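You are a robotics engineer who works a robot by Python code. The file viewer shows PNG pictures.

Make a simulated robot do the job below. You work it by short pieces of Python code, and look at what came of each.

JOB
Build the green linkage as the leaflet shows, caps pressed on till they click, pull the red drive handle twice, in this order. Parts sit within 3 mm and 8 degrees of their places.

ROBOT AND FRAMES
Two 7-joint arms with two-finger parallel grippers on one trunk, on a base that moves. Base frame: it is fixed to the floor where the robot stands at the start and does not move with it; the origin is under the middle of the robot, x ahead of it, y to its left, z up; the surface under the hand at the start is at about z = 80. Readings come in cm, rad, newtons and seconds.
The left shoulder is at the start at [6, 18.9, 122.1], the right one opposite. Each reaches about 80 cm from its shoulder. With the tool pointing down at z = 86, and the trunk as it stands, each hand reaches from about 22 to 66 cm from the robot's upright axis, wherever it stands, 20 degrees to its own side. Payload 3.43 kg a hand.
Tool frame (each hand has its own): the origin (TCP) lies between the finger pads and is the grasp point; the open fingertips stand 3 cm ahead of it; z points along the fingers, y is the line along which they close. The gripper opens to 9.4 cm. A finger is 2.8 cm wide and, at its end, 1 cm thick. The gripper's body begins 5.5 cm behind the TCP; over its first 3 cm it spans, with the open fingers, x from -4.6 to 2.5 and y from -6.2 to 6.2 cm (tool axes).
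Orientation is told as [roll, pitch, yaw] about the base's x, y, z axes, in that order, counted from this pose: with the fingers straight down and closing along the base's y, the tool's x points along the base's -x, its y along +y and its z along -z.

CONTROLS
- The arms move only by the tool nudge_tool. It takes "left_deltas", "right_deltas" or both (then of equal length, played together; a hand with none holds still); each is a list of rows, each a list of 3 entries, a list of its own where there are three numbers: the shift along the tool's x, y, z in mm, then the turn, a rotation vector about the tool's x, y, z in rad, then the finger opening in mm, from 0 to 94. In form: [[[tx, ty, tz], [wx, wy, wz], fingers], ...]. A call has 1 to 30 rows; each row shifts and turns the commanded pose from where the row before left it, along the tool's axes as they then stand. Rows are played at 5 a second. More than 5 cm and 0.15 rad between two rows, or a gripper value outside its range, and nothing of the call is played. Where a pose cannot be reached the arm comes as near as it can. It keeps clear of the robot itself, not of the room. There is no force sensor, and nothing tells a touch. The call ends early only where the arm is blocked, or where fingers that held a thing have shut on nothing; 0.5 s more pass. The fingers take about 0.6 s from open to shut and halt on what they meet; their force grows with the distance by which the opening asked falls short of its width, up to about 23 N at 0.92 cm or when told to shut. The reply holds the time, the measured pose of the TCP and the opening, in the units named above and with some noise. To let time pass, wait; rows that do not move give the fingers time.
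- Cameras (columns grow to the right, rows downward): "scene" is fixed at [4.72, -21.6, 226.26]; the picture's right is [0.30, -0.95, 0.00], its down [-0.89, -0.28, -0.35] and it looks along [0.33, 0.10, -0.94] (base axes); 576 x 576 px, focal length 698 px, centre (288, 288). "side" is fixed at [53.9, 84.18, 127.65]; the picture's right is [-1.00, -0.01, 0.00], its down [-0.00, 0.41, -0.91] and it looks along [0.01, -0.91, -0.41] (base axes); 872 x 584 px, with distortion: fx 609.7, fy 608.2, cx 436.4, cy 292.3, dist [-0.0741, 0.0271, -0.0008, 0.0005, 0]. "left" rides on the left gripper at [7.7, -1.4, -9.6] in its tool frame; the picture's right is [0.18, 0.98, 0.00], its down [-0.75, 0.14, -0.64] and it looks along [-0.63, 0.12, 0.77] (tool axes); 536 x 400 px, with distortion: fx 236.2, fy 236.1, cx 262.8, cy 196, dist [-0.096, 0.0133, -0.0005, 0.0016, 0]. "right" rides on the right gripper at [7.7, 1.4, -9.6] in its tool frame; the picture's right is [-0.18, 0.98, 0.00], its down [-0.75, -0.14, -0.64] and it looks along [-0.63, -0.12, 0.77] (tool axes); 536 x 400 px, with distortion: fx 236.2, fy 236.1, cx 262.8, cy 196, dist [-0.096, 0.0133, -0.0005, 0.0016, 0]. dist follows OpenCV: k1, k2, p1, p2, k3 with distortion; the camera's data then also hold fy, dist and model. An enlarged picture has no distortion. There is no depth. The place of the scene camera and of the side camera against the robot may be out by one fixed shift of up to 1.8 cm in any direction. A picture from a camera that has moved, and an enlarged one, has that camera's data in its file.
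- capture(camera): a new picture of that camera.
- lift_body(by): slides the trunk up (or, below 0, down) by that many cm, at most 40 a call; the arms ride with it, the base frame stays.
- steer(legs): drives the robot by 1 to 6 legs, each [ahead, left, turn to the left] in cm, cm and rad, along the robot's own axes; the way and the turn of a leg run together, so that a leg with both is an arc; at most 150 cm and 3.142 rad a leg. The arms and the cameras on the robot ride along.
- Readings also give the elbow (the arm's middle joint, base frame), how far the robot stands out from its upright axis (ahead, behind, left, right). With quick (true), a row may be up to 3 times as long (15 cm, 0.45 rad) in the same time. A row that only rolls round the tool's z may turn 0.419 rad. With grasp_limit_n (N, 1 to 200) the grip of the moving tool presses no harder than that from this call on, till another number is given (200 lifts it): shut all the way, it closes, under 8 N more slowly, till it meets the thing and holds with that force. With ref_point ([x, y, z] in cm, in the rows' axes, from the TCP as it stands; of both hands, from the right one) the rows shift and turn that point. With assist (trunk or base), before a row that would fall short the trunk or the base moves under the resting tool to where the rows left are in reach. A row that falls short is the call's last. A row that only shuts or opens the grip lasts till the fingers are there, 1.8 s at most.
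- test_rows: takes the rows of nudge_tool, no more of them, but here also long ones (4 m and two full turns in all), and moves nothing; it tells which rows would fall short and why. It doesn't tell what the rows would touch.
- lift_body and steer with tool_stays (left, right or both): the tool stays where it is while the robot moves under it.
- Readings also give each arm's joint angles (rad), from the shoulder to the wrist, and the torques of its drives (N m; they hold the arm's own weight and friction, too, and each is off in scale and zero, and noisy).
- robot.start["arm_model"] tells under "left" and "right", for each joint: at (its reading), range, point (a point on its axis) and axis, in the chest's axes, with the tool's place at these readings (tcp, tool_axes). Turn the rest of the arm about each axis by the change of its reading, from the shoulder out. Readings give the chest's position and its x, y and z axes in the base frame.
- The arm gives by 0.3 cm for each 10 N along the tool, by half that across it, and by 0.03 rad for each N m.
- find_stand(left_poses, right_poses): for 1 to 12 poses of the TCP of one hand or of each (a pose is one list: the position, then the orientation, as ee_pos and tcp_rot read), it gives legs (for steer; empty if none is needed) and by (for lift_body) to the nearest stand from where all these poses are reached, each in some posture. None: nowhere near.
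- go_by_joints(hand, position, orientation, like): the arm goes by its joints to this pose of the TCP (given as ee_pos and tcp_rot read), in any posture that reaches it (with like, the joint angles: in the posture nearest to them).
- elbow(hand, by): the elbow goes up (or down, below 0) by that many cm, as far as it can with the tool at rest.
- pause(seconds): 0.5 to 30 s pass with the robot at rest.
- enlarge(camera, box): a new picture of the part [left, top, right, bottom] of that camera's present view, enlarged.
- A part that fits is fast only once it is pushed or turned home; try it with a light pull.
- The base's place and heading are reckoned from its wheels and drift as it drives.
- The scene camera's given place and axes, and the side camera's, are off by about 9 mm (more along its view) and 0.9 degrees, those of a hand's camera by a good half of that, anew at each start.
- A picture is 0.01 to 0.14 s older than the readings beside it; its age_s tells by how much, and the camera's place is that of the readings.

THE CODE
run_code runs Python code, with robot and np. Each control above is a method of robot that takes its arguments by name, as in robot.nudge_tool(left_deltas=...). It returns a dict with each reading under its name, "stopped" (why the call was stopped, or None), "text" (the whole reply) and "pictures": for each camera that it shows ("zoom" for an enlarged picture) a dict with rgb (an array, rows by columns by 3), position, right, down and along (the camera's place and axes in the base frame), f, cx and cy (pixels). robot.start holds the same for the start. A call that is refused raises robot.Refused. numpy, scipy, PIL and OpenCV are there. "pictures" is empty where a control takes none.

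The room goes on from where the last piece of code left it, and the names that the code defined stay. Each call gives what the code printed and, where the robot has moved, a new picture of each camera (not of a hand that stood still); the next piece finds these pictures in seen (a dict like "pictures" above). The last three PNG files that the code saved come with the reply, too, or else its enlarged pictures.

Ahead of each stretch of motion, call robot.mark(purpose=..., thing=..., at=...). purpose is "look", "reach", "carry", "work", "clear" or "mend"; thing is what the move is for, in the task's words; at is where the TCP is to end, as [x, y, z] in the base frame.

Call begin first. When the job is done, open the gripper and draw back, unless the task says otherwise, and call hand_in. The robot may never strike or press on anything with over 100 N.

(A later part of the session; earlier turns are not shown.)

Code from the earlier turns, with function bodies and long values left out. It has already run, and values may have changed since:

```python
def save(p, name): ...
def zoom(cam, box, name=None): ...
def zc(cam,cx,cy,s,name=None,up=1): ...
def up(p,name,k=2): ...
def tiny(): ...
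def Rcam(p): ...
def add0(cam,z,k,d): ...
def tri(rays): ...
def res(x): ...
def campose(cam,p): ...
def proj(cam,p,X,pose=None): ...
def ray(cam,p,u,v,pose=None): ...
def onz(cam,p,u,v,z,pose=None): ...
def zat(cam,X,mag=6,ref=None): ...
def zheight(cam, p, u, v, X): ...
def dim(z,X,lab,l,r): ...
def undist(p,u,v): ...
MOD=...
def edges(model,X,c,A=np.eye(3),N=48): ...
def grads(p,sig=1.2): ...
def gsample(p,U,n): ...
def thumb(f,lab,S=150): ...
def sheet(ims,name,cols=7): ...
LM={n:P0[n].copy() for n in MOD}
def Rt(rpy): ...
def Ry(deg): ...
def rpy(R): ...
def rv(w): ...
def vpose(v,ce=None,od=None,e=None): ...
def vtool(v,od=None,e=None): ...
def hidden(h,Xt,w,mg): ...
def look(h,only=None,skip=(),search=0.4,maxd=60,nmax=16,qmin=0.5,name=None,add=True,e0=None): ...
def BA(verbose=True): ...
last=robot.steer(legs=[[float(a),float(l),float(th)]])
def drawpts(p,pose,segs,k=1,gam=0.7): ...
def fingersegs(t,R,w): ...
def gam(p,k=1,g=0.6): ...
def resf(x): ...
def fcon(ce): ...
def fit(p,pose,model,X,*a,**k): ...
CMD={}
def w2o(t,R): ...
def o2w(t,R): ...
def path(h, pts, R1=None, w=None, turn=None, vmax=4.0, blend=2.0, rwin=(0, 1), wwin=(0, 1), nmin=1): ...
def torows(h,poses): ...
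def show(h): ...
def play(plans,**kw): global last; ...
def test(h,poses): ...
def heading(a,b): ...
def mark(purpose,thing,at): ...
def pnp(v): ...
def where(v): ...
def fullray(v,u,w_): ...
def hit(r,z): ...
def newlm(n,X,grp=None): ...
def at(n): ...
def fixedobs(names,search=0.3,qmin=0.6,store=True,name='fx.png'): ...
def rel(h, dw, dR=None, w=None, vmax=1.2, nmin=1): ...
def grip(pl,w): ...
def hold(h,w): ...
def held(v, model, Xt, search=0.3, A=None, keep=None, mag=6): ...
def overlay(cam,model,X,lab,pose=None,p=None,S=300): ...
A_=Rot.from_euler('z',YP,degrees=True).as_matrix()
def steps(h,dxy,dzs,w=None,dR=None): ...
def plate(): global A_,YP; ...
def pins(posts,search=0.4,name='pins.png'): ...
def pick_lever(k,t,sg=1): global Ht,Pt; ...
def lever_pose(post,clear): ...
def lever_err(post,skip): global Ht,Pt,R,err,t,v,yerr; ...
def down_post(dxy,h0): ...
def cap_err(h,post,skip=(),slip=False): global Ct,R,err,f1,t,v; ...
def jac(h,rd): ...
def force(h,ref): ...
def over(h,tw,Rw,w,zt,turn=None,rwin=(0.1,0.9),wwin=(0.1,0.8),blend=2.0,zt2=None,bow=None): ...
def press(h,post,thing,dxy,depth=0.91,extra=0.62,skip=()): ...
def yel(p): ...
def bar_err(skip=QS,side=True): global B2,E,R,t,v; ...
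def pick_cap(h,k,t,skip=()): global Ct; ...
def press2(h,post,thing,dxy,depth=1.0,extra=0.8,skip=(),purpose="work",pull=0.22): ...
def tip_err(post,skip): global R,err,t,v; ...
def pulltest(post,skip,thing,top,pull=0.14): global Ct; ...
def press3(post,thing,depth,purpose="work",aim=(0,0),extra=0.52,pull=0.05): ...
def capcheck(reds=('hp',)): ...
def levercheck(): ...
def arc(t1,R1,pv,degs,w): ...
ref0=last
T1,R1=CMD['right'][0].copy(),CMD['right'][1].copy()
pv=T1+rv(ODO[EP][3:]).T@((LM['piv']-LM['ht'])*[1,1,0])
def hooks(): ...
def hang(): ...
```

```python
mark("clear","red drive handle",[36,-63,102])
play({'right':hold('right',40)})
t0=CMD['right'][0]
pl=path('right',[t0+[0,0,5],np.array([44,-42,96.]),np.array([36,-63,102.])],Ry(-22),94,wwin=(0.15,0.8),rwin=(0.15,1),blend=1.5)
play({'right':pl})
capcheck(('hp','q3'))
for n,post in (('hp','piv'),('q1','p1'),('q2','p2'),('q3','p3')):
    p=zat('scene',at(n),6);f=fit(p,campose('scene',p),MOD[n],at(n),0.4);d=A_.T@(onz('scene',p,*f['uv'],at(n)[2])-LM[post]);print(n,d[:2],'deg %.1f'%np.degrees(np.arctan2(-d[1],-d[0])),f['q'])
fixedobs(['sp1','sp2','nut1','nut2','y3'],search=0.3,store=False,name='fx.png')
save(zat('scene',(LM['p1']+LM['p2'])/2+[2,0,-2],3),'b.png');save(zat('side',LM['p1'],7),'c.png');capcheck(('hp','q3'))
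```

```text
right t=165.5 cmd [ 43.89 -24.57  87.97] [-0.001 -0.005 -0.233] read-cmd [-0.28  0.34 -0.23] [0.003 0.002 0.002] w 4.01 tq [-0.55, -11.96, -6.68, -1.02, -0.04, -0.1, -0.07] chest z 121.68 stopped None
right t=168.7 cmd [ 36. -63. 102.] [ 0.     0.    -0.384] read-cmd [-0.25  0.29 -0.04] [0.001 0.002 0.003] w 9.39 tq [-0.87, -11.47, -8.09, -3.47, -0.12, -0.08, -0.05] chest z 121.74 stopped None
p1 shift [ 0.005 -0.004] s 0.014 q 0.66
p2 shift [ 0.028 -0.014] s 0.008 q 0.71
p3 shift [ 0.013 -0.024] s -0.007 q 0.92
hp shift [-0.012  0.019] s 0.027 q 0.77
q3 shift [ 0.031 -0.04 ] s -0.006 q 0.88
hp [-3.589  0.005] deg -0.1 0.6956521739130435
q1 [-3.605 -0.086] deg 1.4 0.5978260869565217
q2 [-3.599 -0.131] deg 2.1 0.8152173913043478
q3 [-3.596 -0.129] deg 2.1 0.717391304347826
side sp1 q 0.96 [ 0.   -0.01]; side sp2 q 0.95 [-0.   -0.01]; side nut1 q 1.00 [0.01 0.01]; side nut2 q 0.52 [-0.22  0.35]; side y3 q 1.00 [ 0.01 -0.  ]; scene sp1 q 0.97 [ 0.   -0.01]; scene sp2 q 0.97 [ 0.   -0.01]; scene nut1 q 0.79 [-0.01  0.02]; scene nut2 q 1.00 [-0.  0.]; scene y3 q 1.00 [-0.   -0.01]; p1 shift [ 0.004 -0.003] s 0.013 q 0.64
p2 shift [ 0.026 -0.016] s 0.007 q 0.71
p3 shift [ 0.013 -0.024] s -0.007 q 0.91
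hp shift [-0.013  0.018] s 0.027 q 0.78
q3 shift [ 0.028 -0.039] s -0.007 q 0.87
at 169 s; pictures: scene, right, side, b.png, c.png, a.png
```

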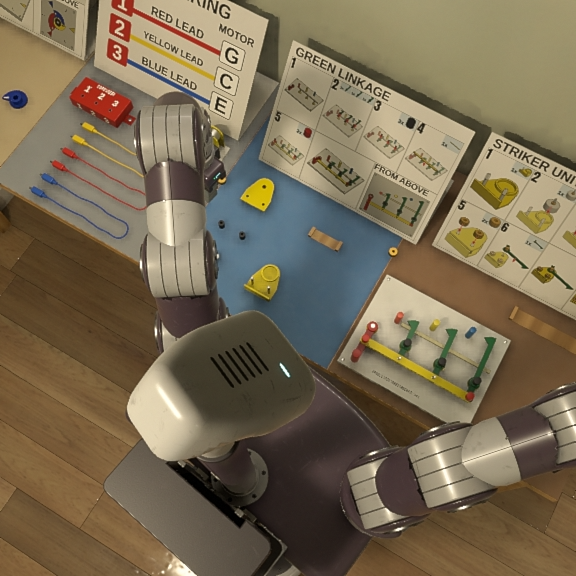

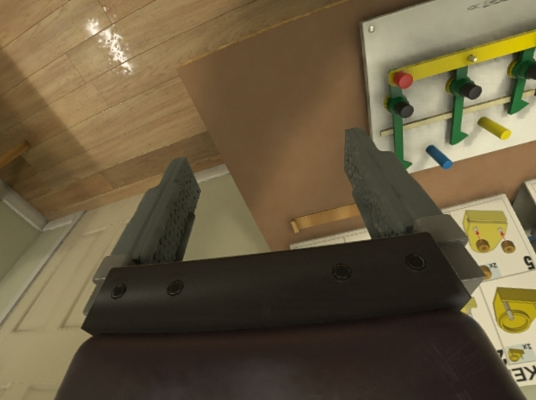

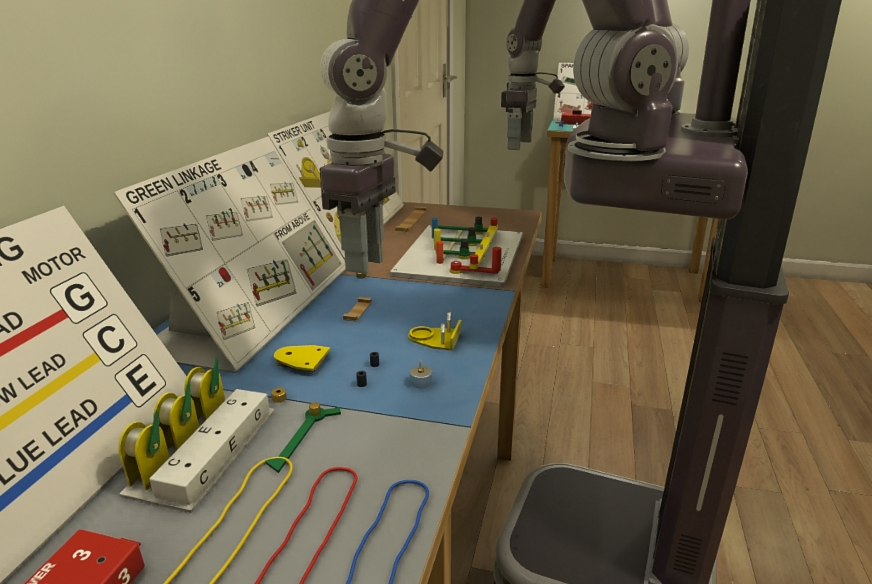

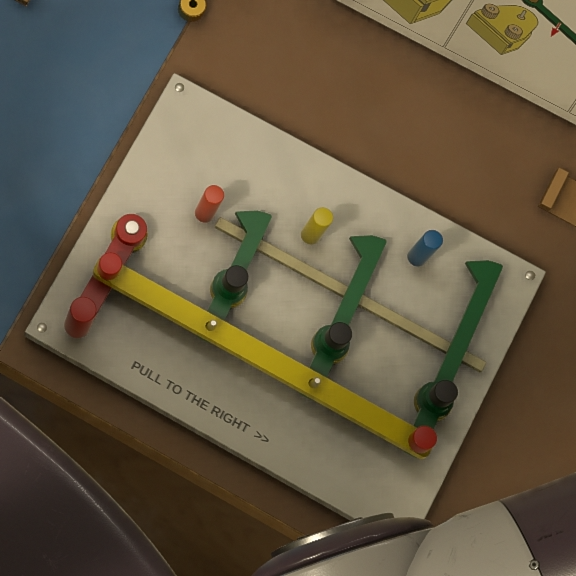

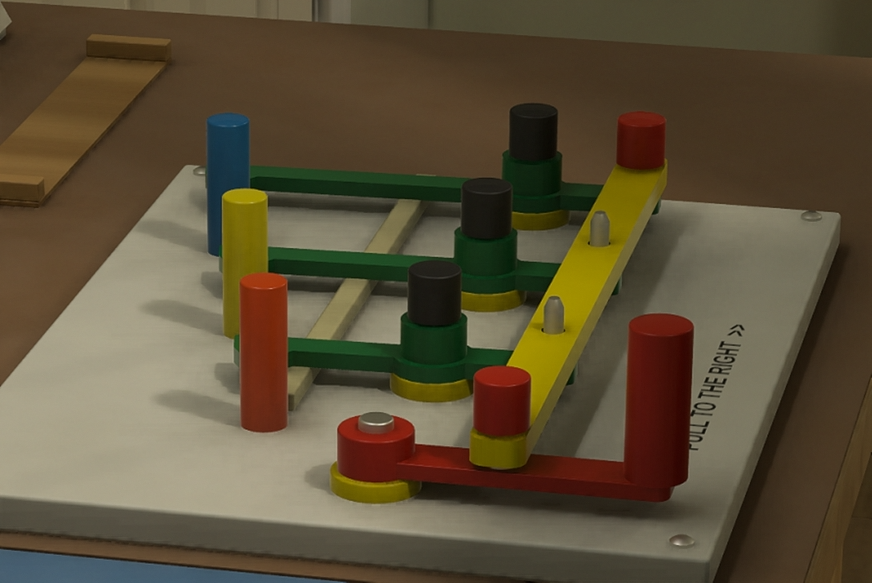

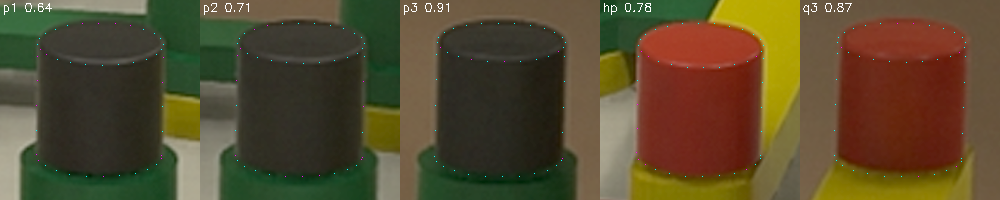

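```python
mark("clear","green linkage",CMD['left'][0])
play({'left':hold('left',94)})
capcheck(('hp','q3'))
```

```text
left t=170.1 cmd [ 63.6   14.25 101.69] [-0.    -0.    -0.382] read-cmd [-0.09  0.23  0.01] [0. 0. 0.] w 9.41 tq [0.65, -10.09, -8.24, -3.66, 0.01, -0.29, -0.04] chest z 121.74 stopped None
p1 shift [ 0.008 -0.003] s 0.010 q 0.62
p2 shift [ 0.027 -0.014] s 0.008 q 0.70
p3 shift [ 0.012 -0.024] s -0.007 q 0.92
hp shift [-0.014  0.02 ] s 0.028 q 0.76
q3 shift [ 0.031 -0.038] s -0.007 q 0.88
at 170 s; pictures: scene, left, side, a.png
```

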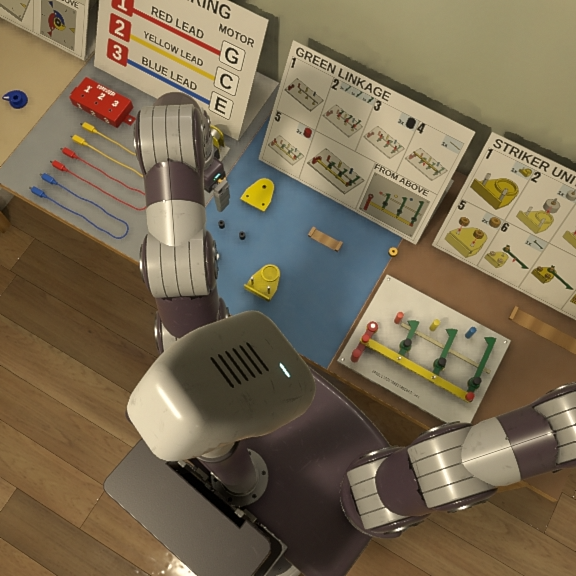

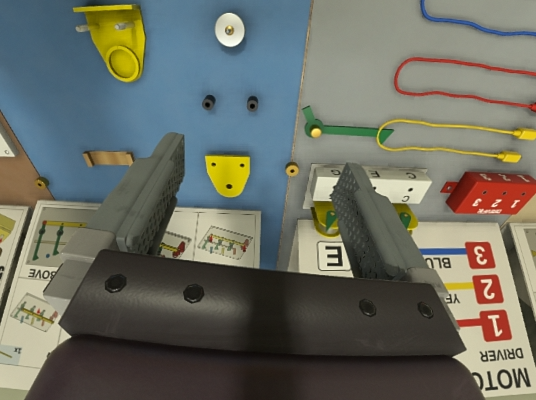

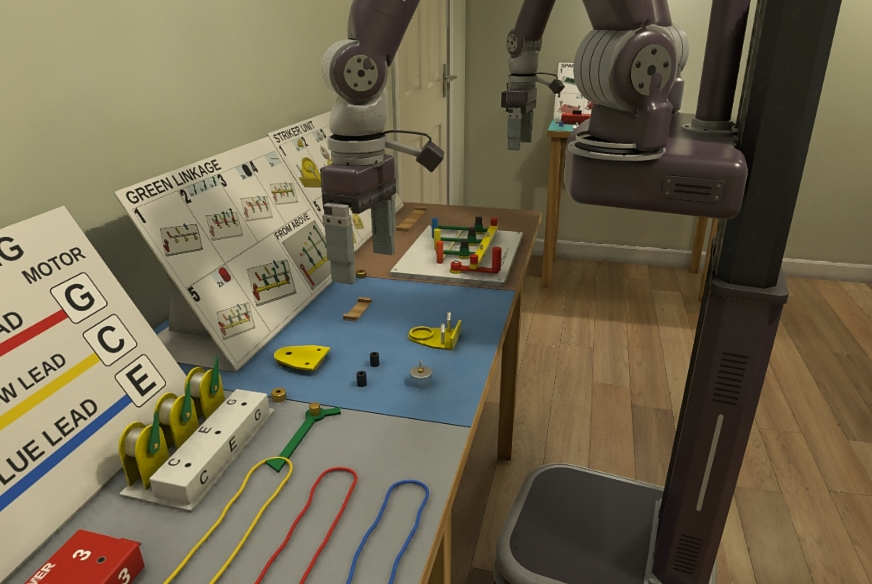

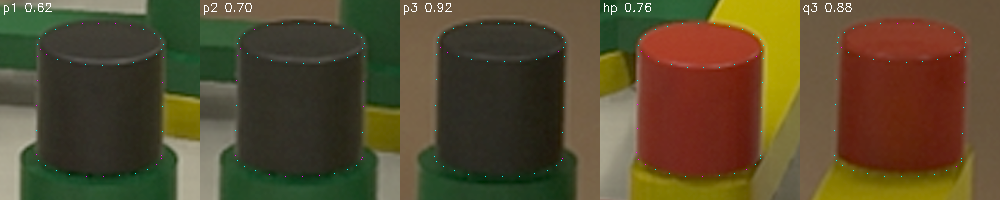

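Request:
hand_in()

```text
Handed in.
```

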